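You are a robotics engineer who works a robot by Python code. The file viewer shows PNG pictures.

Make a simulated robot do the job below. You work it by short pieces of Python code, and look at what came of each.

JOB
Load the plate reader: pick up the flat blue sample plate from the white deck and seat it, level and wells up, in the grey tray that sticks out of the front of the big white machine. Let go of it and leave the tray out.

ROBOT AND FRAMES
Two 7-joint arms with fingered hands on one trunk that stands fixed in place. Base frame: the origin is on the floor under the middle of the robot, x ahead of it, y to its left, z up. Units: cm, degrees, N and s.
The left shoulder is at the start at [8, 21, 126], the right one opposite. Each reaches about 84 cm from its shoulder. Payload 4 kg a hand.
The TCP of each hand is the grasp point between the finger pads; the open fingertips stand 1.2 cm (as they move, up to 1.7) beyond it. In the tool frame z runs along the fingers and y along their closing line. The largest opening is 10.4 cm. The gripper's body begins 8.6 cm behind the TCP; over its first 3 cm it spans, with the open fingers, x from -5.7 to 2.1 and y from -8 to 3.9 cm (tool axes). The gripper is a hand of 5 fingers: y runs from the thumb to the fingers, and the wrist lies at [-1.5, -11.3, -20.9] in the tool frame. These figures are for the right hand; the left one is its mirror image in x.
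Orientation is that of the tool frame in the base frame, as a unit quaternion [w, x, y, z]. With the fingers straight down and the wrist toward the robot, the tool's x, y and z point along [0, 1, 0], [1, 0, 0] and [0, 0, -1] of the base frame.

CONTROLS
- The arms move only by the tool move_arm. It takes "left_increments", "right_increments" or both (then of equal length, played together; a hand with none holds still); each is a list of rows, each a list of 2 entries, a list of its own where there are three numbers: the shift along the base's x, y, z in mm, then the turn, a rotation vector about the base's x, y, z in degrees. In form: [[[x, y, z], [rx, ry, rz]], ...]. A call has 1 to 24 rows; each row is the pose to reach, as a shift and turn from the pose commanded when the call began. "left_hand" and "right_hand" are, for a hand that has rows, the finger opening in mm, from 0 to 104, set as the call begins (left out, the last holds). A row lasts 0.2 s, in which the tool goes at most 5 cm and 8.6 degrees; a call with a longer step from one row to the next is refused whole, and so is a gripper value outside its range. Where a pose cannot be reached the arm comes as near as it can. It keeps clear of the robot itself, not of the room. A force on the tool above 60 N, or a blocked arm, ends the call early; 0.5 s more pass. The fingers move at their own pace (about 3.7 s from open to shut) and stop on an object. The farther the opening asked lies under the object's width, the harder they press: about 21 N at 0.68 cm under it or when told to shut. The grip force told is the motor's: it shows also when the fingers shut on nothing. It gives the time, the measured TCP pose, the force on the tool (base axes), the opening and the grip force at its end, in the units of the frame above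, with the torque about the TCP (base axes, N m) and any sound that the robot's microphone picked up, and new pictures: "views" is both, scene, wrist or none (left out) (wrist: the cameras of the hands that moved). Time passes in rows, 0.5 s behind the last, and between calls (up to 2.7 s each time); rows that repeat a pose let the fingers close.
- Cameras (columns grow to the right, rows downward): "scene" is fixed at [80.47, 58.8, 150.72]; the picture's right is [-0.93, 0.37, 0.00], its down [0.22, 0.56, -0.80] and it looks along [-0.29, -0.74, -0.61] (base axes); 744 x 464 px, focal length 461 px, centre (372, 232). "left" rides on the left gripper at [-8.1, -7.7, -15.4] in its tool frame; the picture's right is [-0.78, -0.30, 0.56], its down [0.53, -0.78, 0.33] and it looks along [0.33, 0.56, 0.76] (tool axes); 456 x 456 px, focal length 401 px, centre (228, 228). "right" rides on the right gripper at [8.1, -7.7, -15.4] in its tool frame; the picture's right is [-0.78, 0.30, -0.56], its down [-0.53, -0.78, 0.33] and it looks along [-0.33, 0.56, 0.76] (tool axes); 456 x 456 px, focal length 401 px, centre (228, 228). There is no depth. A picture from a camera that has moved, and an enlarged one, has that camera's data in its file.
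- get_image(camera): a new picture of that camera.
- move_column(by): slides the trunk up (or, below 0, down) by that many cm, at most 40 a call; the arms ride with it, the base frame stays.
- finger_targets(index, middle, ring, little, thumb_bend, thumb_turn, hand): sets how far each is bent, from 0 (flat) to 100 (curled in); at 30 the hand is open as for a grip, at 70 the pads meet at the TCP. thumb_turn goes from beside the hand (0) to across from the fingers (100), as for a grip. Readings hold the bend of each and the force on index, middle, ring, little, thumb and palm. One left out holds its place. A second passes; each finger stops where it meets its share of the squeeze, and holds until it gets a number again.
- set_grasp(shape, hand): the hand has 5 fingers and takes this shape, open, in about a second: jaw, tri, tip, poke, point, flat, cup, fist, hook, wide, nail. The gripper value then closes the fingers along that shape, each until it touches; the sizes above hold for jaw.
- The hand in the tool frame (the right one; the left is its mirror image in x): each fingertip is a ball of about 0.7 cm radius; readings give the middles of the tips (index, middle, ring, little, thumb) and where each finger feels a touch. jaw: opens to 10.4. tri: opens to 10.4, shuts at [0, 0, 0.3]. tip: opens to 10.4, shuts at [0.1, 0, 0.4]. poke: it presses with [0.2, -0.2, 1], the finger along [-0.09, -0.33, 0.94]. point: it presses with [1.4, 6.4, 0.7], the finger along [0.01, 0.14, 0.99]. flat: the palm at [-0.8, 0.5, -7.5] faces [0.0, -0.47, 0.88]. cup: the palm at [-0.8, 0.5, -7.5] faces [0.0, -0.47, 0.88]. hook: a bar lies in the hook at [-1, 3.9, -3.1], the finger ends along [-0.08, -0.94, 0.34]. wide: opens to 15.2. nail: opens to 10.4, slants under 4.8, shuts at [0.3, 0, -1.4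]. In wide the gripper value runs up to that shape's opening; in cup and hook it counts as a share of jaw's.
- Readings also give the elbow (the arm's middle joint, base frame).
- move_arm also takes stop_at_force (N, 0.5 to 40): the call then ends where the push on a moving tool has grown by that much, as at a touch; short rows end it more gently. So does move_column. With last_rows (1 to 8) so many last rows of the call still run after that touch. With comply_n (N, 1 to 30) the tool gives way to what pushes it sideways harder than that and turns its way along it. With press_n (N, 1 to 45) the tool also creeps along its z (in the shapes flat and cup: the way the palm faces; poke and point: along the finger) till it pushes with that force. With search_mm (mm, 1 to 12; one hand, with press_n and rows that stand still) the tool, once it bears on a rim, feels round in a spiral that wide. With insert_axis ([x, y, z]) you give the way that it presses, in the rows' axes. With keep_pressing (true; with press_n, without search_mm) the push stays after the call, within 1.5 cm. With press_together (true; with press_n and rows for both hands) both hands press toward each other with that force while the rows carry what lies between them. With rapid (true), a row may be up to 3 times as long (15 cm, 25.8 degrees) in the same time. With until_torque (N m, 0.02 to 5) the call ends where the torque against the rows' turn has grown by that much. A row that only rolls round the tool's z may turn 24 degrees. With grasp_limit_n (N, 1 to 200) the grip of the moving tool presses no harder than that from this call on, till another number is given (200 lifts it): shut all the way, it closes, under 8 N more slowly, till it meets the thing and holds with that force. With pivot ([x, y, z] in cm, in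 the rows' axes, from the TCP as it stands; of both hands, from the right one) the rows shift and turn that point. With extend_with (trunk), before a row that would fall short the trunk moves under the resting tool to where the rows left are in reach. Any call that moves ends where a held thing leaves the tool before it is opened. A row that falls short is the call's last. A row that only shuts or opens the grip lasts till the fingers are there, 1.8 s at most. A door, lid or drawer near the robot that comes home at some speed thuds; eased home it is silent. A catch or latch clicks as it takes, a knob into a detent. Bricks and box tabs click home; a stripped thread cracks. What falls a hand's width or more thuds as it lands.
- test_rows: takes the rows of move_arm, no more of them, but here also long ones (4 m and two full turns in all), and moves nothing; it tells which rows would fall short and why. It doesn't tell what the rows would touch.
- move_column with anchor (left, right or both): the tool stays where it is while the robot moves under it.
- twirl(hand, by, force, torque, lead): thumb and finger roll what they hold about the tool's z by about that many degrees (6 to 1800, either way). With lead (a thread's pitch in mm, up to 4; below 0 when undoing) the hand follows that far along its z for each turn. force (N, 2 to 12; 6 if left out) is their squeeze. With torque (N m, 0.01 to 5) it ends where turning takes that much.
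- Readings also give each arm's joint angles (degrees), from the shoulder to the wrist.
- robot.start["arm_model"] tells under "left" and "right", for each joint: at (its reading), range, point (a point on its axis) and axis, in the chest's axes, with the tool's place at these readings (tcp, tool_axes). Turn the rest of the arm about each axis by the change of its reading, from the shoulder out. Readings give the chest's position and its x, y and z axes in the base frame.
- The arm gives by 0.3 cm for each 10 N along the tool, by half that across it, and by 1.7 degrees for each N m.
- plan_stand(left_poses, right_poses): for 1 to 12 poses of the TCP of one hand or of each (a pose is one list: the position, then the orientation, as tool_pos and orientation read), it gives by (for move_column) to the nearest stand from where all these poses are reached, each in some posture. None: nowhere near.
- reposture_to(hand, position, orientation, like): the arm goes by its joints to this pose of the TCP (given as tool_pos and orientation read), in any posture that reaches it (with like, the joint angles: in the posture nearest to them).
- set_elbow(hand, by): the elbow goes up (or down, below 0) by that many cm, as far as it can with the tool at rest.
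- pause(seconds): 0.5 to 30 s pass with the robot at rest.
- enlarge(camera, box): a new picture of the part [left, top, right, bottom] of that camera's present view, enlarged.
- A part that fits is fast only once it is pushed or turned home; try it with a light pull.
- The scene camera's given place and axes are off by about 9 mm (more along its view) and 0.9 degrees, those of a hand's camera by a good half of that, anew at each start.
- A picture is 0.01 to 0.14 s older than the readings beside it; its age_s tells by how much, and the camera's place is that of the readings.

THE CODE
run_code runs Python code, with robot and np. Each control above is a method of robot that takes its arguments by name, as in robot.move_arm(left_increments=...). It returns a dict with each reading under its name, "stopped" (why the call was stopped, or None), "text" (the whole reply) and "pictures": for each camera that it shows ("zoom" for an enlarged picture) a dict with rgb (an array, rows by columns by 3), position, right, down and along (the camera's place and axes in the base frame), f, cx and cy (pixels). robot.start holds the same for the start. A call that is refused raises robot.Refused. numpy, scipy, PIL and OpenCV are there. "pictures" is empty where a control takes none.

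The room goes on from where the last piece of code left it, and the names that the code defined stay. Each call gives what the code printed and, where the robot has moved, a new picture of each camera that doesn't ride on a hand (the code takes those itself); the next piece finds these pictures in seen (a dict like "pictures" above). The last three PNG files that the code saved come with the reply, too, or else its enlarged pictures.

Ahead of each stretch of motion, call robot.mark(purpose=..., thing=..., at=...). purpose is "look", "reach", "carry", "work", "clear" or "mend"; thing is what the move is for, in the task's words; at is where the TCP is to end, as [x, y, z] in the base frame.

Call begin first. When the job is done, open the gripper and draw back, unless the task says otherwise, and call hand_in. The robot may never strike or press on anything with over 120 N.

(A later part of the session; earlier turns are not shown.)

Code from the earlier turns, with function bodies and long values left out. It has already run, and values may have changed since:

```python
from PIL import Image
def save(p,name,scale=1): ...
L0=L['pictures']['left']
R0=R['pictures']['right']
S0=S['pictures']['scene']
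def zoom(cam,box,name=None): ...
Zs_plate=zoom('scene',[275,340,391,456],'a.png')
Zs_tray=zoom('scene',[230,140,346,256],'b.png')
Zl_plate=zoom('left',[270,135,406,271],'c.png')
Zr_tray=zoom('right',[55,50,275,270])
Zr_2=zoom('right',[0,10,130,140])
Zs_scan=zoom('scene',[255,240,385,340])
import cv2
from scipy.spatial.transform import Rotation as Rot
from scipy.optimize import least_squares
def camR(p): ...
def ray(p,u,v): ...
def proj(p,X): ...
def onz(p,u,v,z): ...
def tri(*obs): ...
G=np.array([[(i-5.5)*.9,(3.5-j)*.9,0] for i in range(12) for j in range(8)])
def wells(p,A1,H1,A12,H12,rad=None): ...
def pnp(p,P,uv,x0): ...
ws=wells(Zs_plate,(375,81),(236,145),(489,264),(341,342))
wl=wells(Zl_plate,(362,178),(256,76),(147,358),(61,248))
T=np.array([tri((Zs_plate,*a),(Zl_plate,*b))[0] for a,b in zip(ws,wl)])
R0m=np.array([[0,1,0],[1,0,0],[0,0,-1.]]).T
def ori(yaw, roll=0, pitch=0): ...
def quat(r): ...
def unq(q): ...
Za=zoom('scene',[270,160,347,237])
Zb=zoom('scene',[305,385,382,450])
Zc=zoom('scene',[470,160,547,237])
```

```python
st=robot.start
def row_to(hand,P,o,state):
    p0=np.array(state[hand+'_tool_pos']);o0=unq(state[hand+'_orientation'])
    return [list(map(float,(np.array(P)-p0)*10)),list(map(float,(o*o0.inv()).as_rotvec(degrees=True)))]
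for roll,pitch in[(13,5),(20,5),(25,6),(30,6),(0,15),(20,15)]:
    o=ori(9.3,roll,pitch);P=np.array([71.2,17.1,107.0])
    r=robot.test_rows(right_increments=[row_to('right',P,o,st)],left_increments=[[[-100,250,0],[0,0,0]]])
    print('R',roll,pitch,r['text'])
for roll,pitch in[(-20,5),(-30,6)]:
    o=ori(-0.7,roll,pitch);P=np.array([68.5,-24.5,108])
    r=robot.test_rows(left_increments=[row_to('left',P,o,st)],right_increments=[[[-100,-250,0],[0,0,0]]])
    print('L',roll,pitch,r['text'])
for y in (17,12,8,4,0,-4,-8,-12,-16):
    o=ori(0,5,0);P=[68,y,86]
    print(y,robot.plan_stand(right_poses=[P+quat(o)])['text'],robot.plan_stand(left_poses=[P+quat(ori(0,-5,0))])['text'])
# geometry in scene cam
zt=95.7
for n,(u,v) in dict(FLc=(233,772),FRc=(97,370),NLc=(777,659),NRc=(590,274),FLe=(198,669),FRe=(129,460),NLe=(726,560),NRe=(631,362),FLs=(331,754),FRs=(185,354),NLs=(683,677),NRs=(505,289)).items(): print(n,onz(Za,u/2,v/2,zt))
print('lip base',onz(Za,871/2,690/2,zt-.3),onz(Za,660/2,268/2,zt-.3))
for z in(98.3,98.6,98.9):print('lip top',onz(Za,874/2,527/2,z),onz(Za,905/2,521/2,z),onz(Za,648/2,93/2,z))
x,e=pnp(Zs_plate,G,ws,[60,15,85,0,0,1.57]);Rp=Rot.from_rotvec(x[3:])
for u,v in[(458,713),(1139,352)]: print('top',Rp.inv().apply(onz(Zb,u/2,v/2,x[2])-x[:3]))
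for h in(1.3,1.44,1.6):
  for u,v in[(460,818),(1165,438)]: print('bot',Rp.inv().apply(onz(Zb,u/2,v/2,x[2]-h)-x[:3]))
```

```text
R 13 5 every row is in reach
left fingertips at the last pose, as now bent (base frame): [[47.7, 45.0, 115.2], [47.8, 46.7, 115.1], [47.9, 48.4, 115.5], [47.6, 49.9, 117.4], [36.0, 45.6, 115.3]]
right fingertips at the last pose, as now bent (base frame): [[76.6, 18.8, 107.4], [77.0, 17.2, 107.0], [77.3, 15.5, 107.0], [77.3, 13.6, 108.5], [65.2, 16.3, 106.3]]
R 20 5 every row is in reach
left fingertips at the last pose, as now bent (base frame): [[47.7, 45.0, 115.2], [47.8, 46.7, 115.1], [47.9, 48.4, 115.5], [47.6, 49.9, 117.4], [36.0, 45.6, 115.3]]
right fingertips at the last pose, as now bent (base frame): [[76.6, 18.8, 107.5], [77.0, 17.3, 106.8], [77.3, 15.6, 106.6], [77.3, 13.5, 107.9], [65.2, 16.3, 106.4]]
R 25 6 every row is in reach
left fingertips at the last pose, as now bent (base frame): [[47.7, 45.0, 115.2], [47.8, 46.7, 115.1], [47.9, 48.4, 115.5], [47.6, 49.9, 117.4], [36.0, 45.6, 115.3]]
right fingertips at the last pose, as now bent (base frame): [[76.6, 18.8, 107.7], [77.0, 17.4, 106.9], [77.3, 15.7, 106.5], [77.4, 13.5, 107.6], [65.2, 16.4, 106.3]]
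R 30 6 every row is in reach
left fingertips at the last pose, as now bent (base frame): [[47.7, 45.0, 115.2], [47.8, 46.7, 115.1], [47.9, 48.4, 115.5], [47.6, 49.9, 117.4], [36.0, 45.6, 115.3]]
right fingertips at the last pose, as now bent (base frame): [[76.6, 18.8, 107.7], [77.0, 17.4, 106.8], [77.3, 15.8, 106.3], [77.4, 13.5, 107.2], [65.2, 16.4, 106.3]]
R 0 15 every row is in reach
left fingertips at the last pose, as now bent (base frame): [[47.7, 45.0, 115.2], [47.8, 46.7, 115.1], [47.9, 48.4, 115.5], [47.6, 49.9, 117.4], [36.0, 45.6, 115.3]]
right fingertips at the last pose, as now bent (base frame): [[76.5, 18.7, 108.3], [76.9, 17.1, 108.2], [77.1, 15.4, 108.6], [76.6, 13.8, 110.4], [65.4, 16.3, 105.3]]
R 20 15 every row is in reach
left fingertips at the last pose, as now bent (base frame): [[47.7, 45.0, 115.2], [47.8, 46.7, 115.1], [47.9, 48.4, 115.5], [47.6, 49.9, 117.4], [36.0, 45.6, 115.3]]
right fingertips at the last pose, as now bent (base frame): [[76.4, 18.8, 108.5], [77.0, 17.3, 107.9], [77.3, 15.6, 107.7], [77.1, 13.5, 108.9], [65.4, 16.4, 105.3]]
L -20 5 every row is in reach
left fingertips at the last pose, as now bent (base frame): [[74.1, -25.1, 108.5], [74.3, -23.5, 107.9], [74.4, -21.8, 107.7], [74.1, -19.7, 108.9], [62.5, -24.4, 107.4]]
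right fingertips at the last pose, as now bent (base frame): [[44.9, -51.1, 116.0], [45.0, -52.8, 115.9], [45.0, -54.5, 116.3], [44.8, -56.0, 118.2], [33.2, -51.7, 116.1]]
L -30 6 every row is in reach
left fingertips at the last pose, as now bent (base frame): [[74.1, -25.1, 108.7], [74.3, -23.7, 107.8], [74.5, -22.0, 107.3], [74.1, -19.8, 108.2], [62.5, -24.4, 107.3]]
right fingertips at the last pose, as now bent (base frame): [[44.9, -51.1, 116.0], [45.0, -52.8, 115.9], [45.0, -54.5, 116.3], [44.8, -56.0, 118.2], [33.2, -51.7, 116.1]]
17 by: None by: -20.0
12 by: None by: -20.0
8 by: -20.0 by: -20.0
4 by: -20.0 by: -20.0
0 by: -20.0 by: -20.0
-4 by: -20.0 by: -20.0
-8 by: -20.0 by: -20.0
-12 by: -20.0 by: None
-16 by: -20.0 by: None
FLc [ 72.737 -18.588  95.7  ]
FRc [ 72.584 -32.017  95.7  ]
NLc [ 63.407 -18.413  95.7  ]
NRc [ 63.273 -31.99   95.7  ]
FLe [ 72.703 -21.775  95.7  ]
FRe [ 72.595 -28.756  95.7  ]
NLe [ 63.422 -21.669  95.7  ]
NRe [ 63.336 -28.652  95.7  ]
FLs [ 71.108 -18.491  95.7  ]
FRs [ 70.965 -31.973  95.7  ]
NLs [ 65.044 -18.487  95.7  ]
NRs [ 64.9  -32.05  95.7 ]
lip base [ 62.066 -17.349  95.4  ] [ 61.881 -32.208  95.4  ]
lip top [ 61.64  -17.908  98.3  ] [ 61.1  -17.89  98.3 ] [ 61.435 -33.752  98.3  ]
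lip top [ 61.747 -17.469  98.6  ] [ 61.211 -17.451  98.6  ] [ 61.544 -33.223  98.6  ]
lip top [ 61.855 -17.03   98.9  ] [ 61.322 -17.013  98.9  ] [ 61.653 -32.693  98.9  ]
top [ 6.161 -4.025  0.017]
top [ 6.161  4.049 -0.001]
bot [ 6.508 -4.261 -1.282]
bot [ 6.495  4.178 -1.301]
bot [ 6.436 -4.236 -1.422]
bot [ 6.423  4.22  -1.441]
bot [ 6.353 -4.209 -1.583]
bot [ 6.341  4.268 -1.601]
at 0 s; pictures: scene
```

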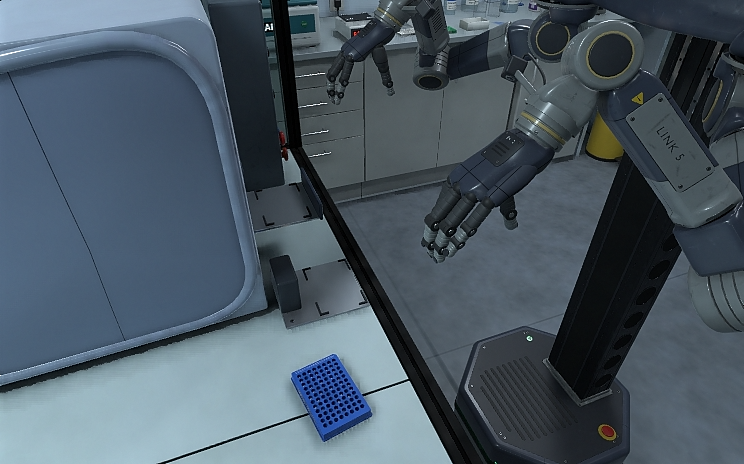

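```python
from PIL import ImageDraw
def overlay(p,pts=(),lines=(),name='a.png',s=2,gam=1.0):
    a=(255*(np.asarray(p['rgb'])/255.)**gam).astype('uint8')
    im=Image.fromarray(a);im=im.resize((im.width*s,im.height*s),Image.LANCZOS);d=ImageDraw.Draw(im)
    for X,r in pts:
        u,v=proj(p,X)[0]*s; rr=max(2,r*s*p['f']/((np.array(X)-p['position'])@p['along']))
        d.ellipse([u-rr,v-rr,u+rr,v+rr],outline=(255,0,0))
    for l in lines:
        d.line([tuple(q) for q in proj(p,np.array(l))*s],fill=(255,255,0))
    im.save(name)
def tips(s,h='right'): return unq(s[h+'_orientation']).apply(np.array(s[h+'_fingertips']))+np.array(s[h+'_tool_pos'])
Zh=zoom('scene',[315,25,410,110]); overlay(Zh,[(t,.7) for t in tips(st)],name='a.png',gam=.6)
Zh2=zoom('scene',[410,170,530,270]); overlay(Zh2,[(t,.7) for t in tips(st,'left')],name='b.png',gam=.6)
overlay(R0,[(t,.7) for t in tips(st)],name='c.png',gam=.6)
```

```text
None (464, 744, 3) {'position': array([ 80.47,  58.8 , 150.72]), 'right': array([-0.93 ,  0.368,  0.   ]), 'down': array([ 0.223,  0.564, -0.795]), 'along': array([-0.293, -0.739, -0.606]), 'f': 2518.8, 'cx': 423.9, 'cy': 1130.0, 'age_s': 0.081}
None (464, 744, 3) {'position': array([ 80.47,  58.8 , 150.72]), 'right': array([-0.93 ,  0.368,  0.   ]), 'down': array([ 0.223,  0.564, -0.795]), 'along': array([-0.293, -0.739, -0.606]), 'f': 2141.0, 'cx': -82.7, 'cy': 287.7, 'age_s': 0.081}
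at 0 s; pictures: a.png, b.png, c.png
```

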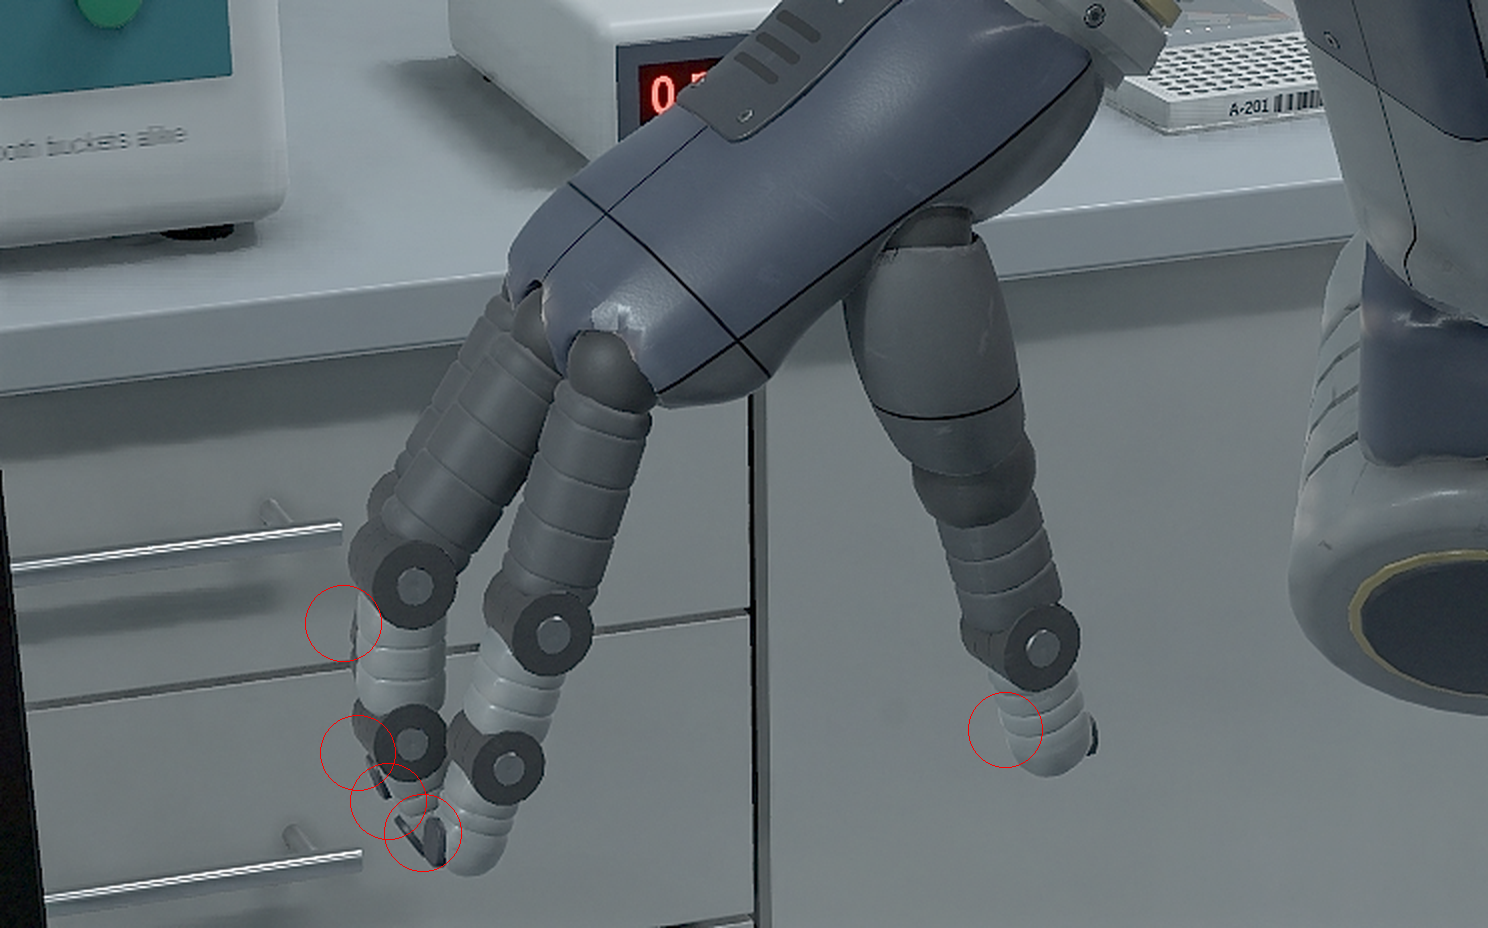

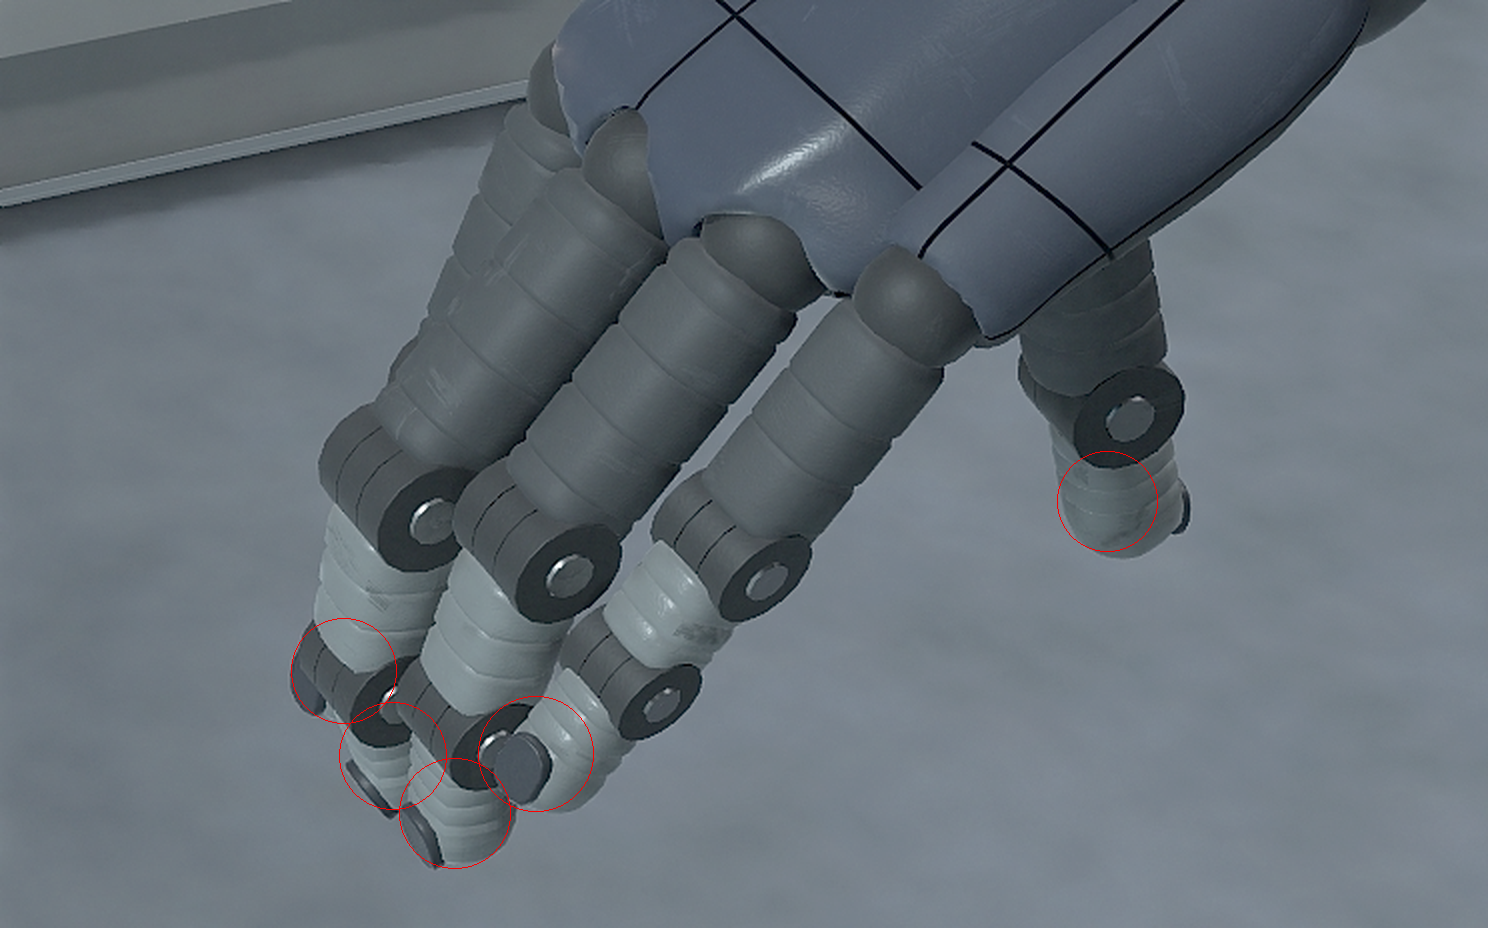

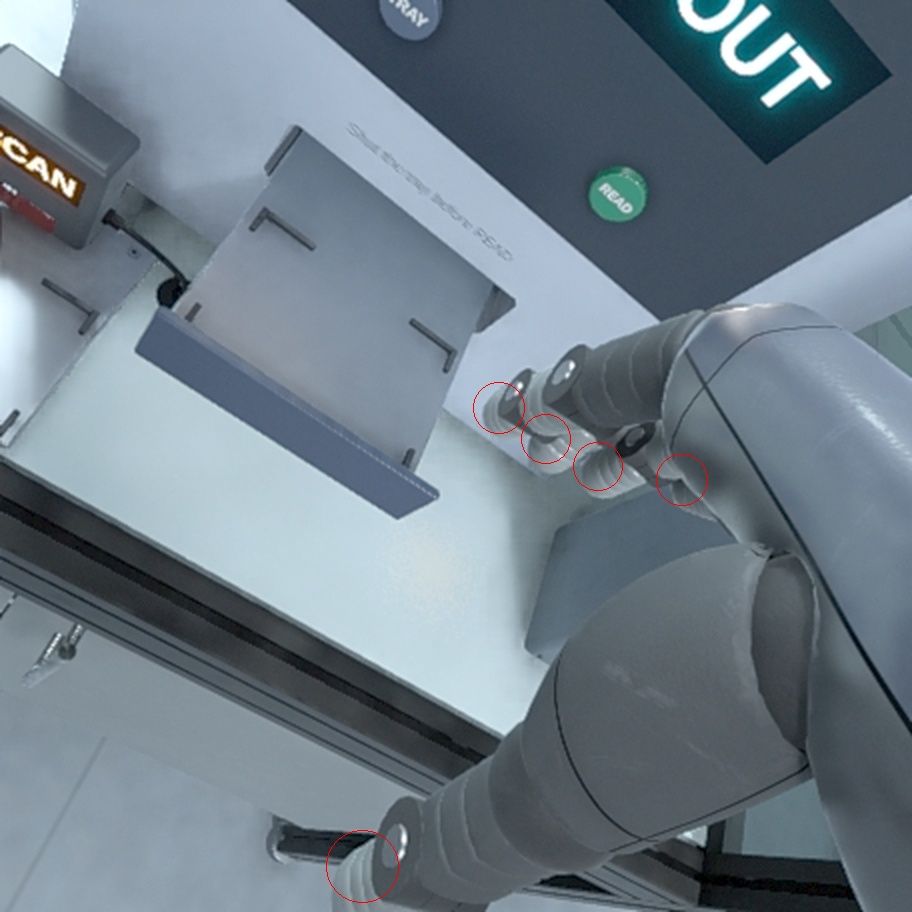

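```python
print('machine corner',onz(Zr_2,444/2,568/2,84.8),onz(Zs_scan,255/2,635/2,84.8), 'front base',onz(Zr_tray,690/2,640/2,84.8))
print('slot',onz(Zr_tray,326/2,156/2,95.0),onz(Zr_tray,765/2,484/2,95.0))
print('scanner',tri((Zs_scan,275/2,178/2),(Zr_2,492/2,425/2)),tri((Zs_scan,450/2,140/2),(Zr_2,372/2,548/2)),onz(Zs_scan,573/2,630/2,85.3))
print('rail',onz(S0,410,380,86),tri((S0,410,380),(L0,376,300)),onz(S0,298,148,86))
def ease(n):
    t=np.arange(1,n+1)/n; return t*t*(3-2*t)
def rows_line(dP,rv,n,via=None):
    out=[]
    for s in ease(n):
        p=np.array(dP)*s if via is None else 2*s*(1-s)*np.array(via)+s*s*np.array(dP)
        out.append([[float(v) for v in p*10],[float(v) for v in np.array(rv)*s]])
    return out
oG=ori(9.3,16,5)
r=row_to('right',[70.9,16.7,110.5],oG,st)
rr=rows_line(np.array(r[0])/10,r[1],17,via=[6,24,0]); 
lr=rows_line([-5,11,0],[0,0,0],12); lr+= [lr[-1]]*5
print(robot.test_rows(right_increments=rr,left_increments=lr)['text'])
```

```text
machine corner [78.75  -9.693 84.8  ] [76.462 -6.36  84.8  ] front base [ 78.537 -36.681  84.8  ]
slot [ 77.14  -16.954  95.   ] [ 77.349 -33.097  95.   ]
scanner (array([ 74.288, -10.419,  93.63 ]), [0.31, 0.31]) (array([ 70.754, -10.317,  93.67 ]), [0.4, 0.4]) [70.336 -3.579 85.3  ]
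rail [58.098 19.115 86.   ] (array([57.784, 18.621, 85.156]), [0.03, 0.03]) [ 54.62  -67.543  86.   ]
every row is in reach
left fingertips at the last pose, as now bent (base frame): [[52.7, 31.0, 115.2], [52.8, 32.7, 115.1], [52.9, 34.4, 115.5], [52.6, 35.9, 117.4], [41.0, 31.6, 115.3]]
right fingertips at the last pose, as now bent (base frame): [[76.3, 18.4, 111.0], [76.7, 16.8, 110.4], [77.0, 15.1, 110.3], [77.0, 13.1, 111.7], [64.9, 15.9, 109.8]]
at 0 s; pictures: scene
```

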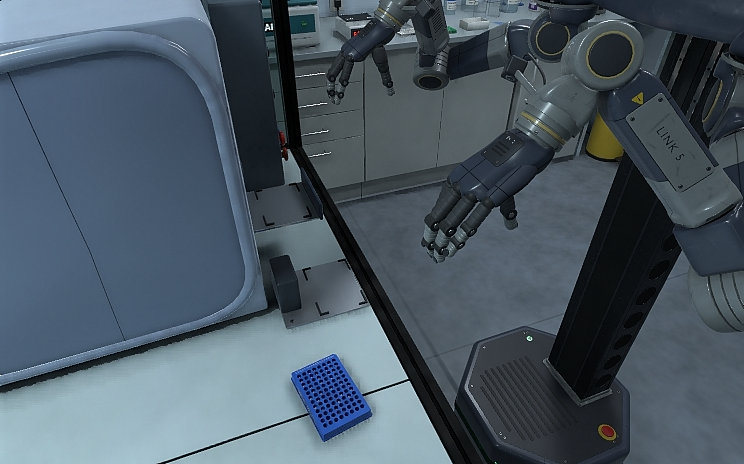

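```python
def zq(cam,box):
    return robot.enlarge(camera=cam,box=[int(b) for b in box])['pictures']['zoom']
Z0={k:zq('right',b) for k,b in dict(FL=[104,76,180,152],FR=[178,134,254,210],NL=[58,118,134,194],NR=[164,192,240,268],tips=[236,160,336,260],thumb=[150,380,226,456]).items()}
robot.mark(purpose='reach',thing='blue sample plate',at=[71.2,17.1,86.4])
s1=robot.move_arm(right_increments=rr,left_increments=lr,views='wrist')
print(s1['text']); save(s1['pictures']['right'],'a.png',2)
```

```text
clock: 4.6
left_tool_pos: [46.89, 31.49, 115.5]
left_orientation: [-0.001, 0.708, 0.707, -0.001]
left_wrist_force: [0.4, -0.2, -0.1]
left_torque: [-0.01, 0.02, 0.0]
left_finger_gap: 10.34
left_gripper_force: 0.2
left_shape: jaw
left_bend: [30.0, 30.0, 30.0, 30.0, 30.0, 97.0]
left_finger forces: [0.1, 0.0, 0.1, 0.0, 0.1, 0.0]
left_fingertips: [[-0.61, 5.73, 0.3], [1.1, 5.88, 0.4], [2.84, 5.94, -0.01], [4.2, 5.75, -1.99], [0.01, -5.88, 0.2]]
left_joint angles: [63.7, 71.8, -48.2, 109.2, 62.0, -102.2, 25.1]
left_elbow: [18.81, 46.54, 115.38]
right_tool_pos: [70.73, 16.76, 110.5]
right_orientation: [-0.078, 0.636, 0.758, 0.122]
right_wrist_force: [-0.4, 0.0, 0.6]
right_torque: [0.01, -0.03, 0.0]
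right_finger_gap: 10.36
right_gripper_force: 0.0
right_shape: jaw
right_bend: [30.0, 30.0, 30.0, 30.0, 30.0, 97.0]
right_finger forces: [0.1, 0.1, 0.0, 0.0, 0.1, 0.0]
right_fingertips: [[0.59, 5.78, 0.29], [-1.13, 5.9, 0.31], [-2.85, 5.93, -0.01], [-4.28, 5.64, -1.93], [0.09, -5.92, 0.2]]
right_joint angles: [-20.0, 87.2, -56.9, 22.1, 48.5, -55.4, 36.3]
right_elbow: [36.61, -12.36, 123.58]
left joints allow a turn about the tool's z of: [120.0, -60.0]
right joints allow a turn about the tool's z of: [20.0, -40.0]
trunk travel left (down, up): [-63.5, 20.5]
chest position: [0.31, 0.17, 126.04]
chest axes: [[1.0, 0.0, -0.003], [0.0, 1.0, -0.0013], [0.003, 0.0013, 1.0]]
at 5 s; pictures: scene, a.png
```

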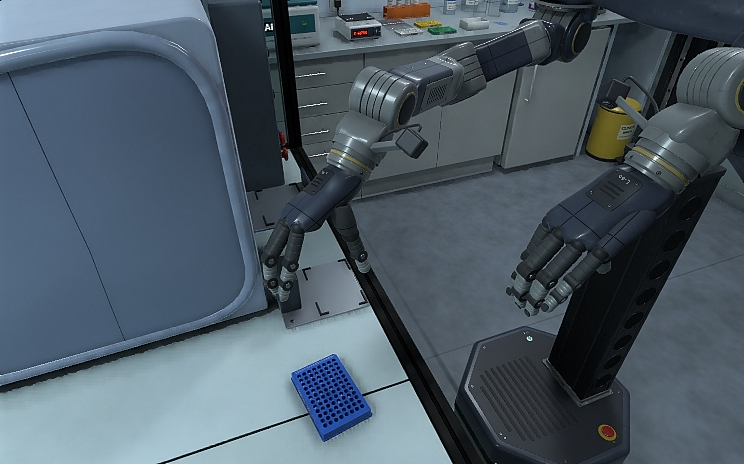

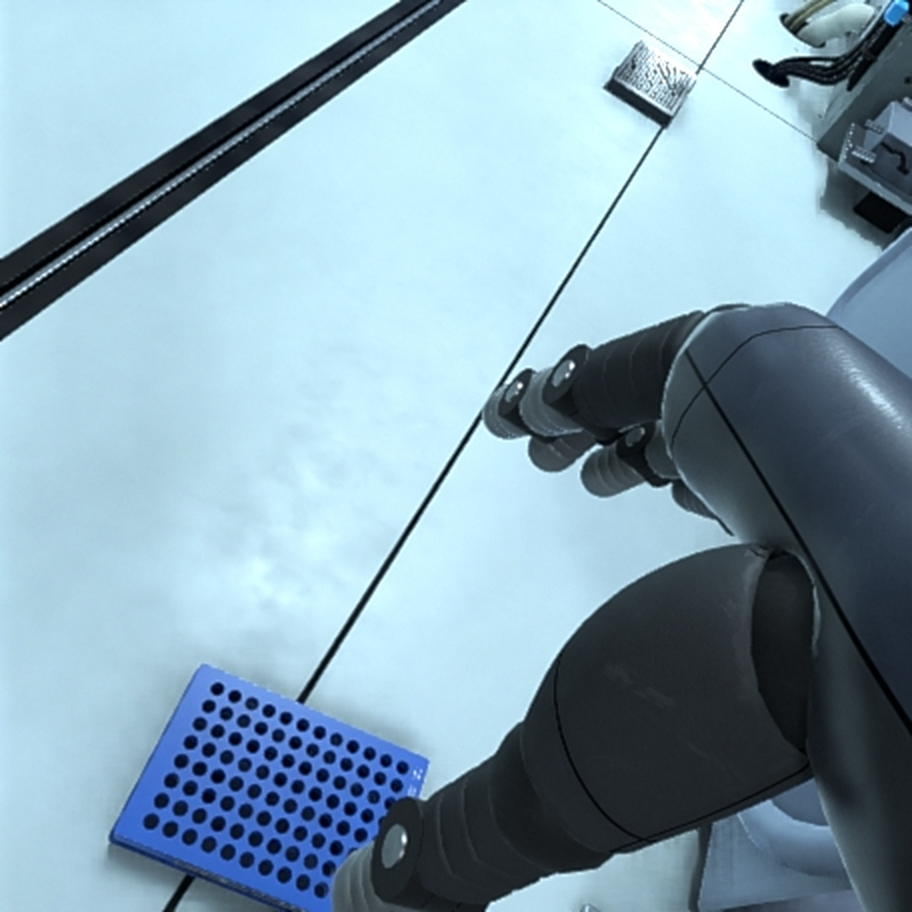

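```python
Z1=dict(plate=zq('right',[50,286,220,456]),tips=zq('right',[236,160,336,260]),thumb=zq('right',[150,380,226,456]),hand=zq('scene',[255,230,378,307]),left=robot.get_image(camera='left')['pictures']['left'])
def wells2(p,x,mask=None,iters=4):
    # refine wells from pose guess x; returns idx, uv, pose
    rgb=p['rgb'].astype(np.float32);im=rgb[:,:,2];bl=(rgb[:,:,2]-rgb[:,:,0])/(rgb[:,:,2]+5)
    xs=np.linspace(-.48,.48,49);xx,yy=np.meshgrid(xs,xs);rr_=np.hypot(xx,yy)
    for it in range(iters):
        Rp=Rot.from_rotvec(x[3:]);idx=[];uv=[]
        for k,g in enumerate(G):
            q=proj(p,Rp.apply(np.c_[xx.ravel()+g[0],yy.ravel()+g[1],0*xx.ravel()])+x[:3]).reshape(49,49,2).astype(np.float32)
            if q.min()<1 or q[...,0].max()>im.shape[1]-1 or q[...,1].max()>im.shape[0]-1: continue
            pa=cv2.remap(im,q[...,0]-.5,q[...,1]-.5,cv2.INTER_LINEAR);pb=cv2.remap(bl,q[...,0]-.5,q[...,1]-.5,cv2.INTER_LINEAR)
            ring=(rr_>.42)&(rr_<.5)
            hi=np.median(pa[ring]);lo=np.percentile(pa[rr_<.3],30)
            if lo>.7*hi or np.median(pb[ring])<.28: continue
            if it>0 and np.percentile(pa[ring],3)<.75*hi: continue
            w=np.clip(((hi*.65+lo*.35)-pa)/((hi-lo)*.3),0,1)*(rr_<.45)
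            c=np.array([(w*xx).sum(),(w*yy).sum(),0])/w.sum()+g
            idx.append(k);uv.append(proj(p,Rp.apply(c)+x[:3])[0])
        uv=np.array(uv);x,e=pnp(p,G[idx],uv,x)
    return idx,uv,x,e
def show(x): return x[:3],Rot.from_rotvec(x[3:]).as_euler('xyz',degrees=True)
p=s1['pictures']['right']
x0,_=pnp(p,G[[95,88,7,24]],np.array([[218,689],[151,821],[403,770],[321,890]])/2,[71,17,86,0,0,1.73]);print(show(x0),_)
i1,uv1,x1,e=wells2(Z1['plate'],x0);print(len(i1),show(x1),e)
overlay(Z1['hand'],[(t,.7) for t in tips(s1)],name='a.png',gam=.6)
overlay(Z1['tips'],[(t,.7) for t in tips(s1)],name='b.png',gam=.6)
overlay(Z1['left'],[(t,.7) for t in tips(s1)],name='c.png',gam=.8)
```

```text
(array([70.71 , 16.68 , 89.983]), array([ 14.188,  -6.966, 100.375])) 1.1978286575415944
86 (array([71.411, 16.831, 86.909]), array([-0.351, -0.215, 99.006])) 0.021396152302229084
at 5 s; pictures: a.png, b.png, c.png
```

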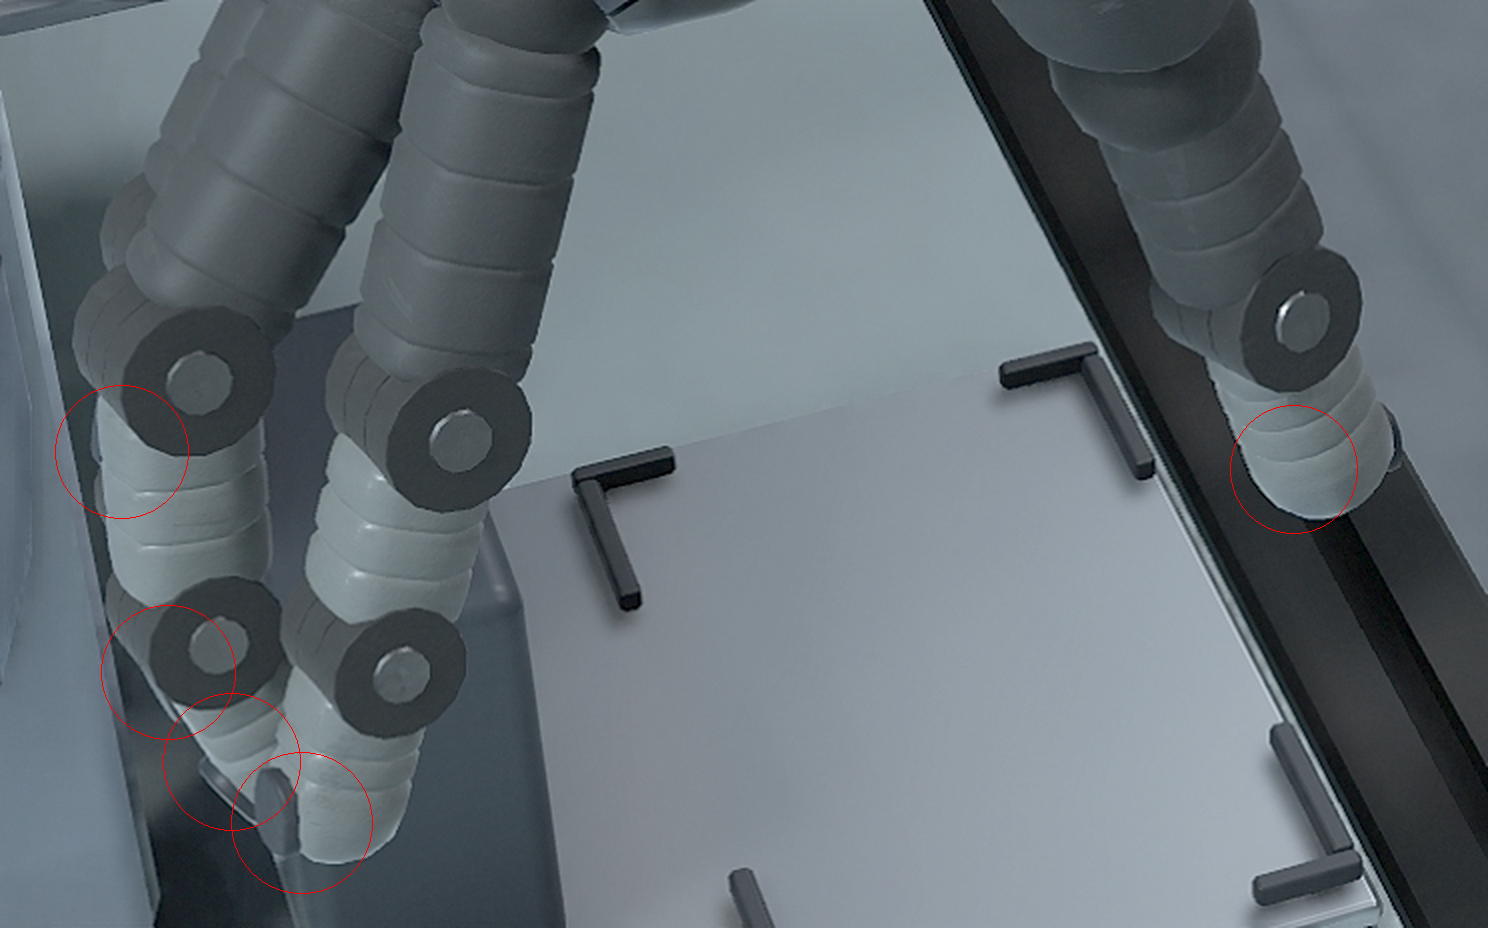

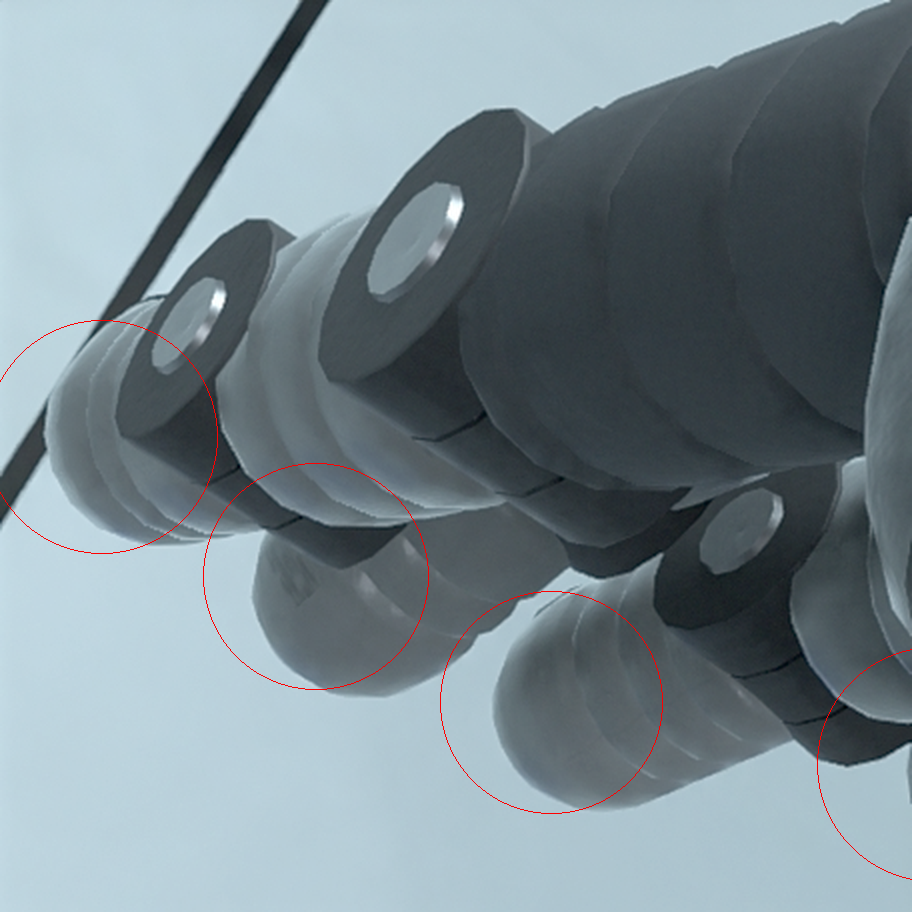

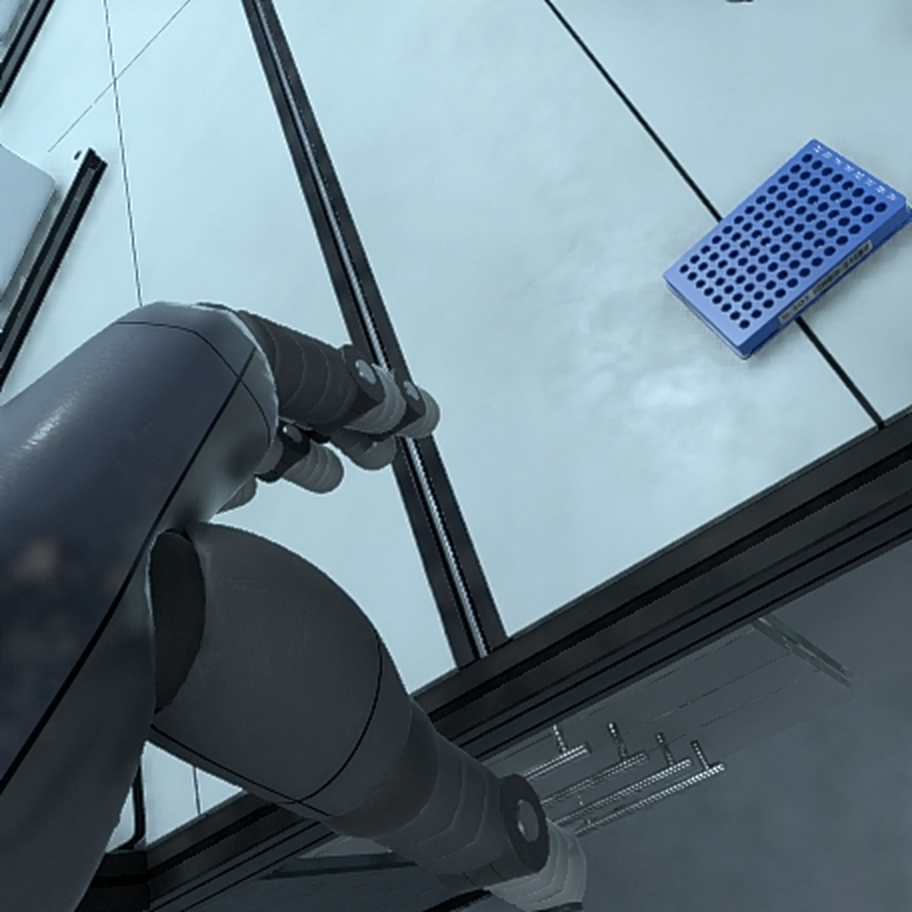

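```python
robot.mark(purpose='reach',thing='blue sample plate',at=[71.2,17.0,86.6])
s2=robot.move_column(by=-18)
def brief(s):
    print('stopped',s['stopped'])
    for l in s['text'].split('\n'):
        if not l.startswith('left') and not l.startswith('chest axes'): print(l)
brief(s2)
R2=robot.get_image(camera='right')['pictures']['right']
Z2=dict(hand=zq('scene',[255,335,415,445]),tips=zq('right',[236,160,336,260]),thumb=zq('right',[150,380,226,456]),full=R2)
overlay(Z2['hand'],[(t,.7) for t in tips(s2)],name='a.png',gam=.7)
overlay(Z2['thumb'],[(t,.7) for t in tips(s2)],name='b.png',gam=.7)
save(R2,'c.png',2)
```

```text
stopped None
clock: 7.3
right_tool_pos: [70.82, 16.85, 92.62]
right_orientation: [-0.077, 0.635, 0.759, 0.123]
right_wrist_force: [0.4, 0.0, -0.2]
right_torque: [0.02, 0.02, -0.01]
right_finger_gap: 10.36
right_gripper_force: 0.1
right_shape: jaw
right_bend: [30.0, 30.0, 30.0, 30.0, 30.0, 97.0]
right_finger forces: [0.1, 0.0, 0.0, 0.0, 0.1, 0.0]
right_fingertips: [[0.59, 5.78, 0.29], [-1.13, 5.9, 0.31], [-2.85, 5.93, -0.01], [-4.28, 5.64, -1.93], [0.09, -5.92, 0.2]]
right_joint angles: [-20.3, 87.5, -56.7, 21.3, 48.6, -55.1, 35.8]
right_elbow: [36.73, -12.35, 105.67]
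trunk travel left (down, up): [-45.5, 38.5]
chest position: [0.33, 0.09, 108.03]
at 7 s; pictures: scene, a.png, b.png, c.png
```

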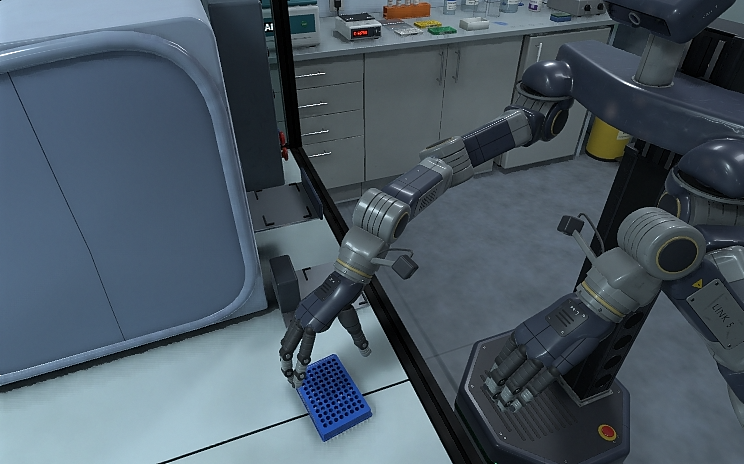

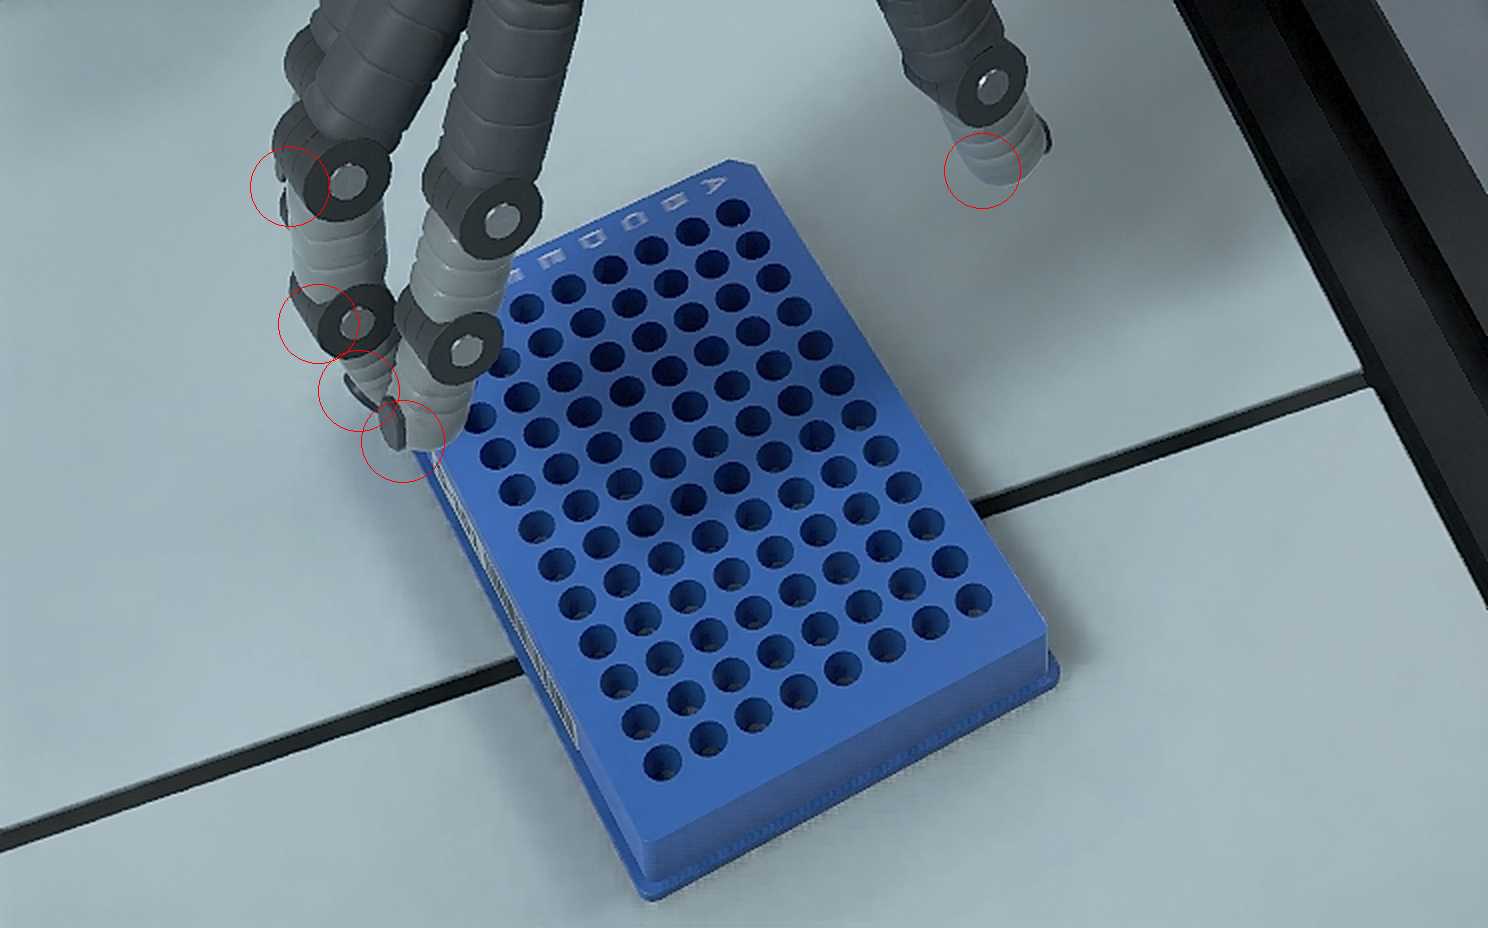

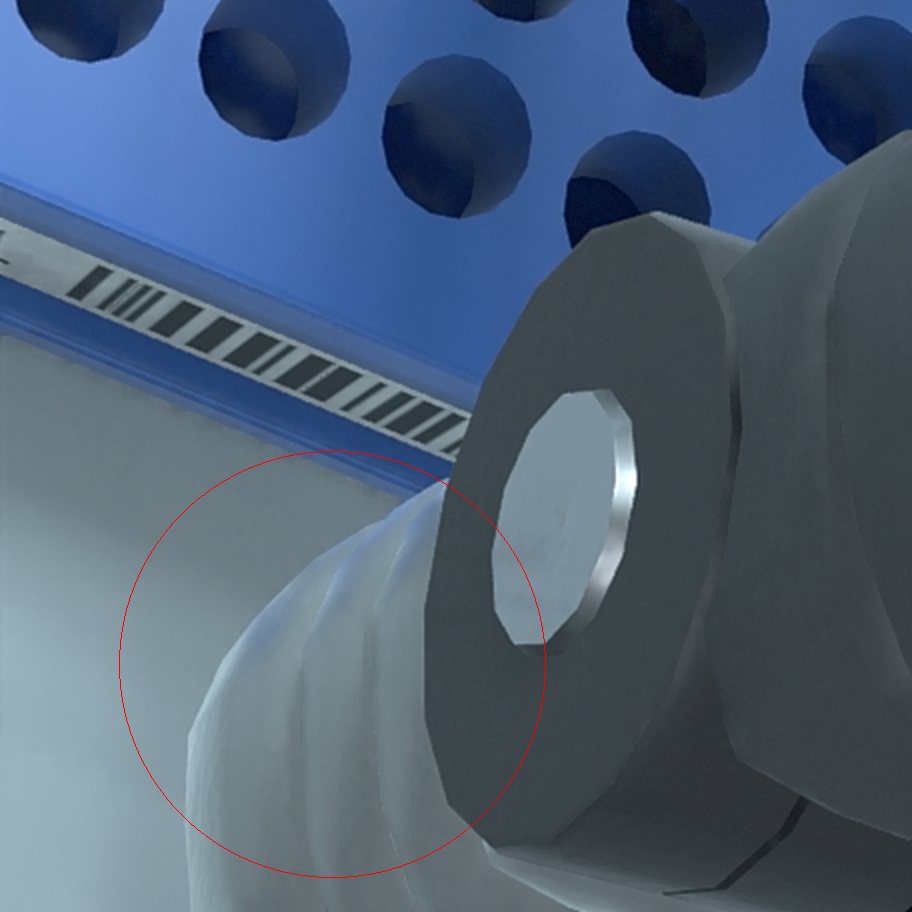

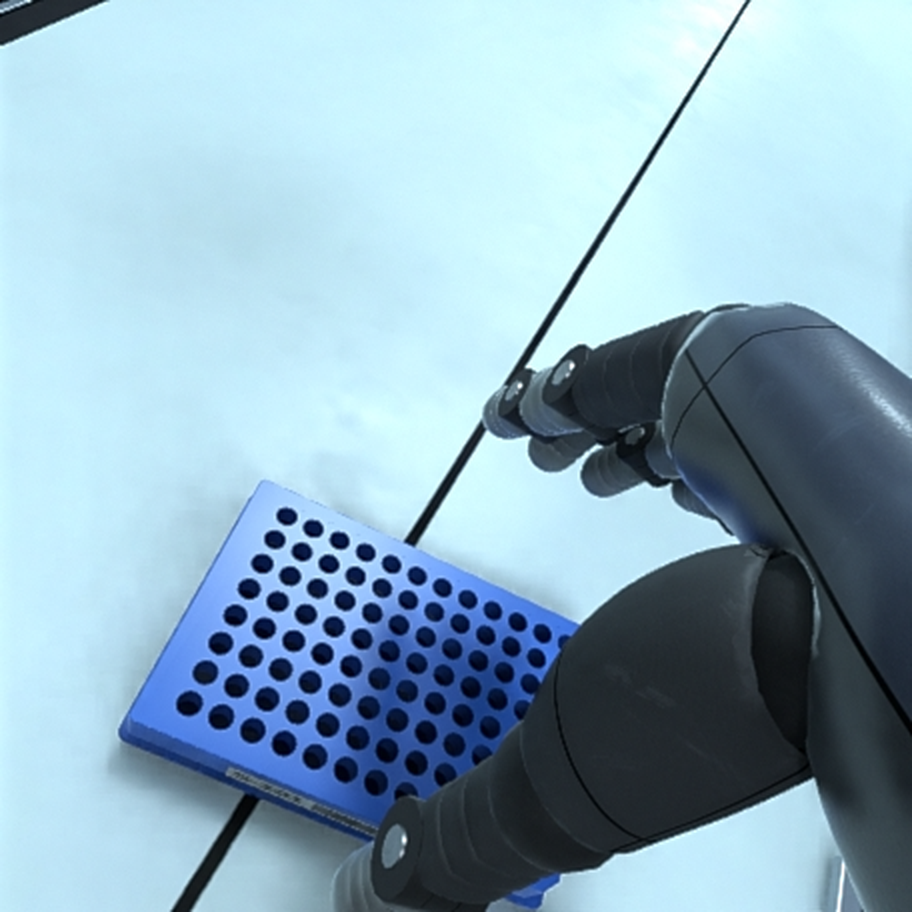

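```python
Z2['plate']=zq('right',[55,215,295,455])
i2,uv2,x2,e=wells2(Z2['plate'],x1);print(len(i2),show(x2),e)
def corr(p,c):
    q=dict(p);M=camR(p);q['position']=np.array(p['position'])+M@c[:3]
    M=M@Rot.from_rotvec(np.radians(c[3:])).as_matrix();q['right'],q['down'],q['along']=M.T;return q
camT=np.array([8.1,-7.7,-15.4])
def tool(s): return np.array(s['right_tool_pos'],float),unq(s['right_orientation'])
states=[st,s1,s2]
FT=np.array(st['right_fingertips'])
sc_obs=[(0,Zh,dict(th=(1050,735),ix=(466,837),pip=(554,635),dip=(509,768),tp=(1043,648))),
        (1,Z1['hand'],dict(th=(1320,447),ix=(335,793),pip=(461,442),dip=(403,676),tp=(1305,322))),
        (2,Z2['hand'],dict(th=(1001,143),ix=(424,410),pip=(503,221),dip=(466,351),tp=(993,88)))]
rc_obs=[(1,Z1['tips'],dict(ix=(166,424),mi=(367,583),ri=(604,699),dip=(186,324),pip=(411,241))),(2,Z2['thumb'],dict(tp=(554,517)))]
def perturb(p,s,n):
    q=dict(p);P,_=tool(s);Rn=Rot.from_rotvec(np.radians(n[3:]))
    q['position']=P+n[:3]+Rn.apply(p['position']-P)
    for k in('right','down','along'): q[k]=Rn.apply(np.array(p[k]))
    return q
def res(v):
    pl,cs,cr,pins,N=v[:6],v[6:12],v[12:18],v[18:27].reshape(3,3),v[27:45].reshape(3,6)
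    pts=dict(th=FT[4],ix=FT[0],mi=FT[1],ri=FT[2],pip=pins[0],dip=pins[1],tp=pins[2])
    W=Rot.from_rotvec(pl[3:]).apply(G)+pl[:3];o=[]
    o+=[(proj(corr(Zs_plate,cs),W)-ws).ravel()/.1]
    o+=[(proj(perturb(corr(Z1['plate'],cr),s1,N[1]),W[i1])-uv1).ravel()/.1,(proj(perturb(corr(Z2['plate'],cr),s2,N[2]),W[i2])-uv2).ravel()/.1]
    for k,p,d in sc_obs:
        P,O=tool(states[k]);O=Rot.from_rotvec(np.radians(N[k,3:]))*O;P=P+N[k,:3];pc=corr(p,cs)
        for n,uv in d.items():
            X=P+O.apply(pts[n]);sg=(.06 if len(n)==2 and n!='tp' else .02)*p['f']/np.linalg.norm(X-p['position'])
            o+=[(proj(pc,X)[0]-np.array(uv)/2)/sg]
    for k,p,d in rc_obs:
        P,O=tool(states[k]);pc=corr(p,cr)
        for n,uv in d.items():
            X=P+O.apply(pts[n]);sg=(.06 if len(n)==2 and n!='tp' else .02)*p['f']/np.linalg.norm(X-p['position'])
            o+=[(proj(pc,X)[0]-np.array(uv)/2)/sg]
    o+=[cs/np.array([.6,.6,1,.6,.6,.6]),cr/np.array([.35,.35,.6,.35,.35,.35]),(N/np.array([.05]*3+[.1]*3)).ravel(),Rot.from_rotvec(pl[3:]).as_euler('xyz',degrees=True)[:2]/.05]
    return np.concatenate(o)
v0=np.r_[x2,np.zeros(12),[1.5,4.5,-3.5,1.3,5.3,-1.2,1,-5.6,-1.8],np.zeros(18)]
B=least_squares(res,v0);v=B.x;sd=np.sqrt(np.diag(np.linalg.inv(B.jac.T@B.jac)))
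print(show(v[:6]),sd[:3]);print('scene',v[6:12],sd[6:12]);print('right',v[12:18],sd[12:18]);print(v[18:27].reshape(3,3));print(v[27:].reshape(3,6));print(B.fun[-74:-32])
for s,p in((st,R0),(s1,Z1['plate']),(s2,Z2['plate'])):
    P,O=tool(s);print(O.inv().apply(p['position']-P),O.inv().apply(np.array(p['along'])))
```

```text
76 (array([71.262, 16.72 , 87.03 ]), array([-0.313, -0.352, 99.038])) 0.0779463631216237
(array([71.438, 16.903, 86.482]), array([ 0.008,  0.024, 99.176])) [0.042 0.047 0.044]
scene [ 0.263 -0.028 -0.744 -0.131 -0.544 -0.295] [0.097 0.071 0.053 0.045 0.07  0.053]
right [-0.337 -0.125  0.55  -0.4    0.017 -0.359] [0.036 0.044 0.033 0.085 0.083 0.086]
[[ 1.616  4.308 -3.585]
 [ 1.41   5.193 -1.205]
 [ 0.926 -5.437 -1.812]]
[[-0.007  0.029 -0.064 -0.012  0.027  0.006]
 [ 0.012  0.004  0.093 -0.048  0.125  0.018]
 [-0.004 -0.034 -0.029  0.02  -0.067  0.019]]
[-0.811 -0.08   0.716 -0.234 -0.147 -0.417 -0.086 -0.096  0.135  0.109
  0.26  -0.144  0.89  -0.478  1.062 -1.821  0.387 -1.867  0.762 -2.575
 -0.245  2.688  0.792  0.675 -0.302  2.985  0.125  2.443 -0.685  3.01
 -0.248  0.567  1.391 -0.97   1.724  0.52   0.801  0.286  1.07   0.345
  0.64   0.401]
[  8.17   -7.854 -15.368] [-0.334  0.556  0.761]
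[  8.128  -7.683 -15.496] [-0.332  0.558  0.76 ]
[  8.153  -7.777 -15.644] [-0.332  0.557  0.761]
at 7 s; pictures: 081_zoom.png
```

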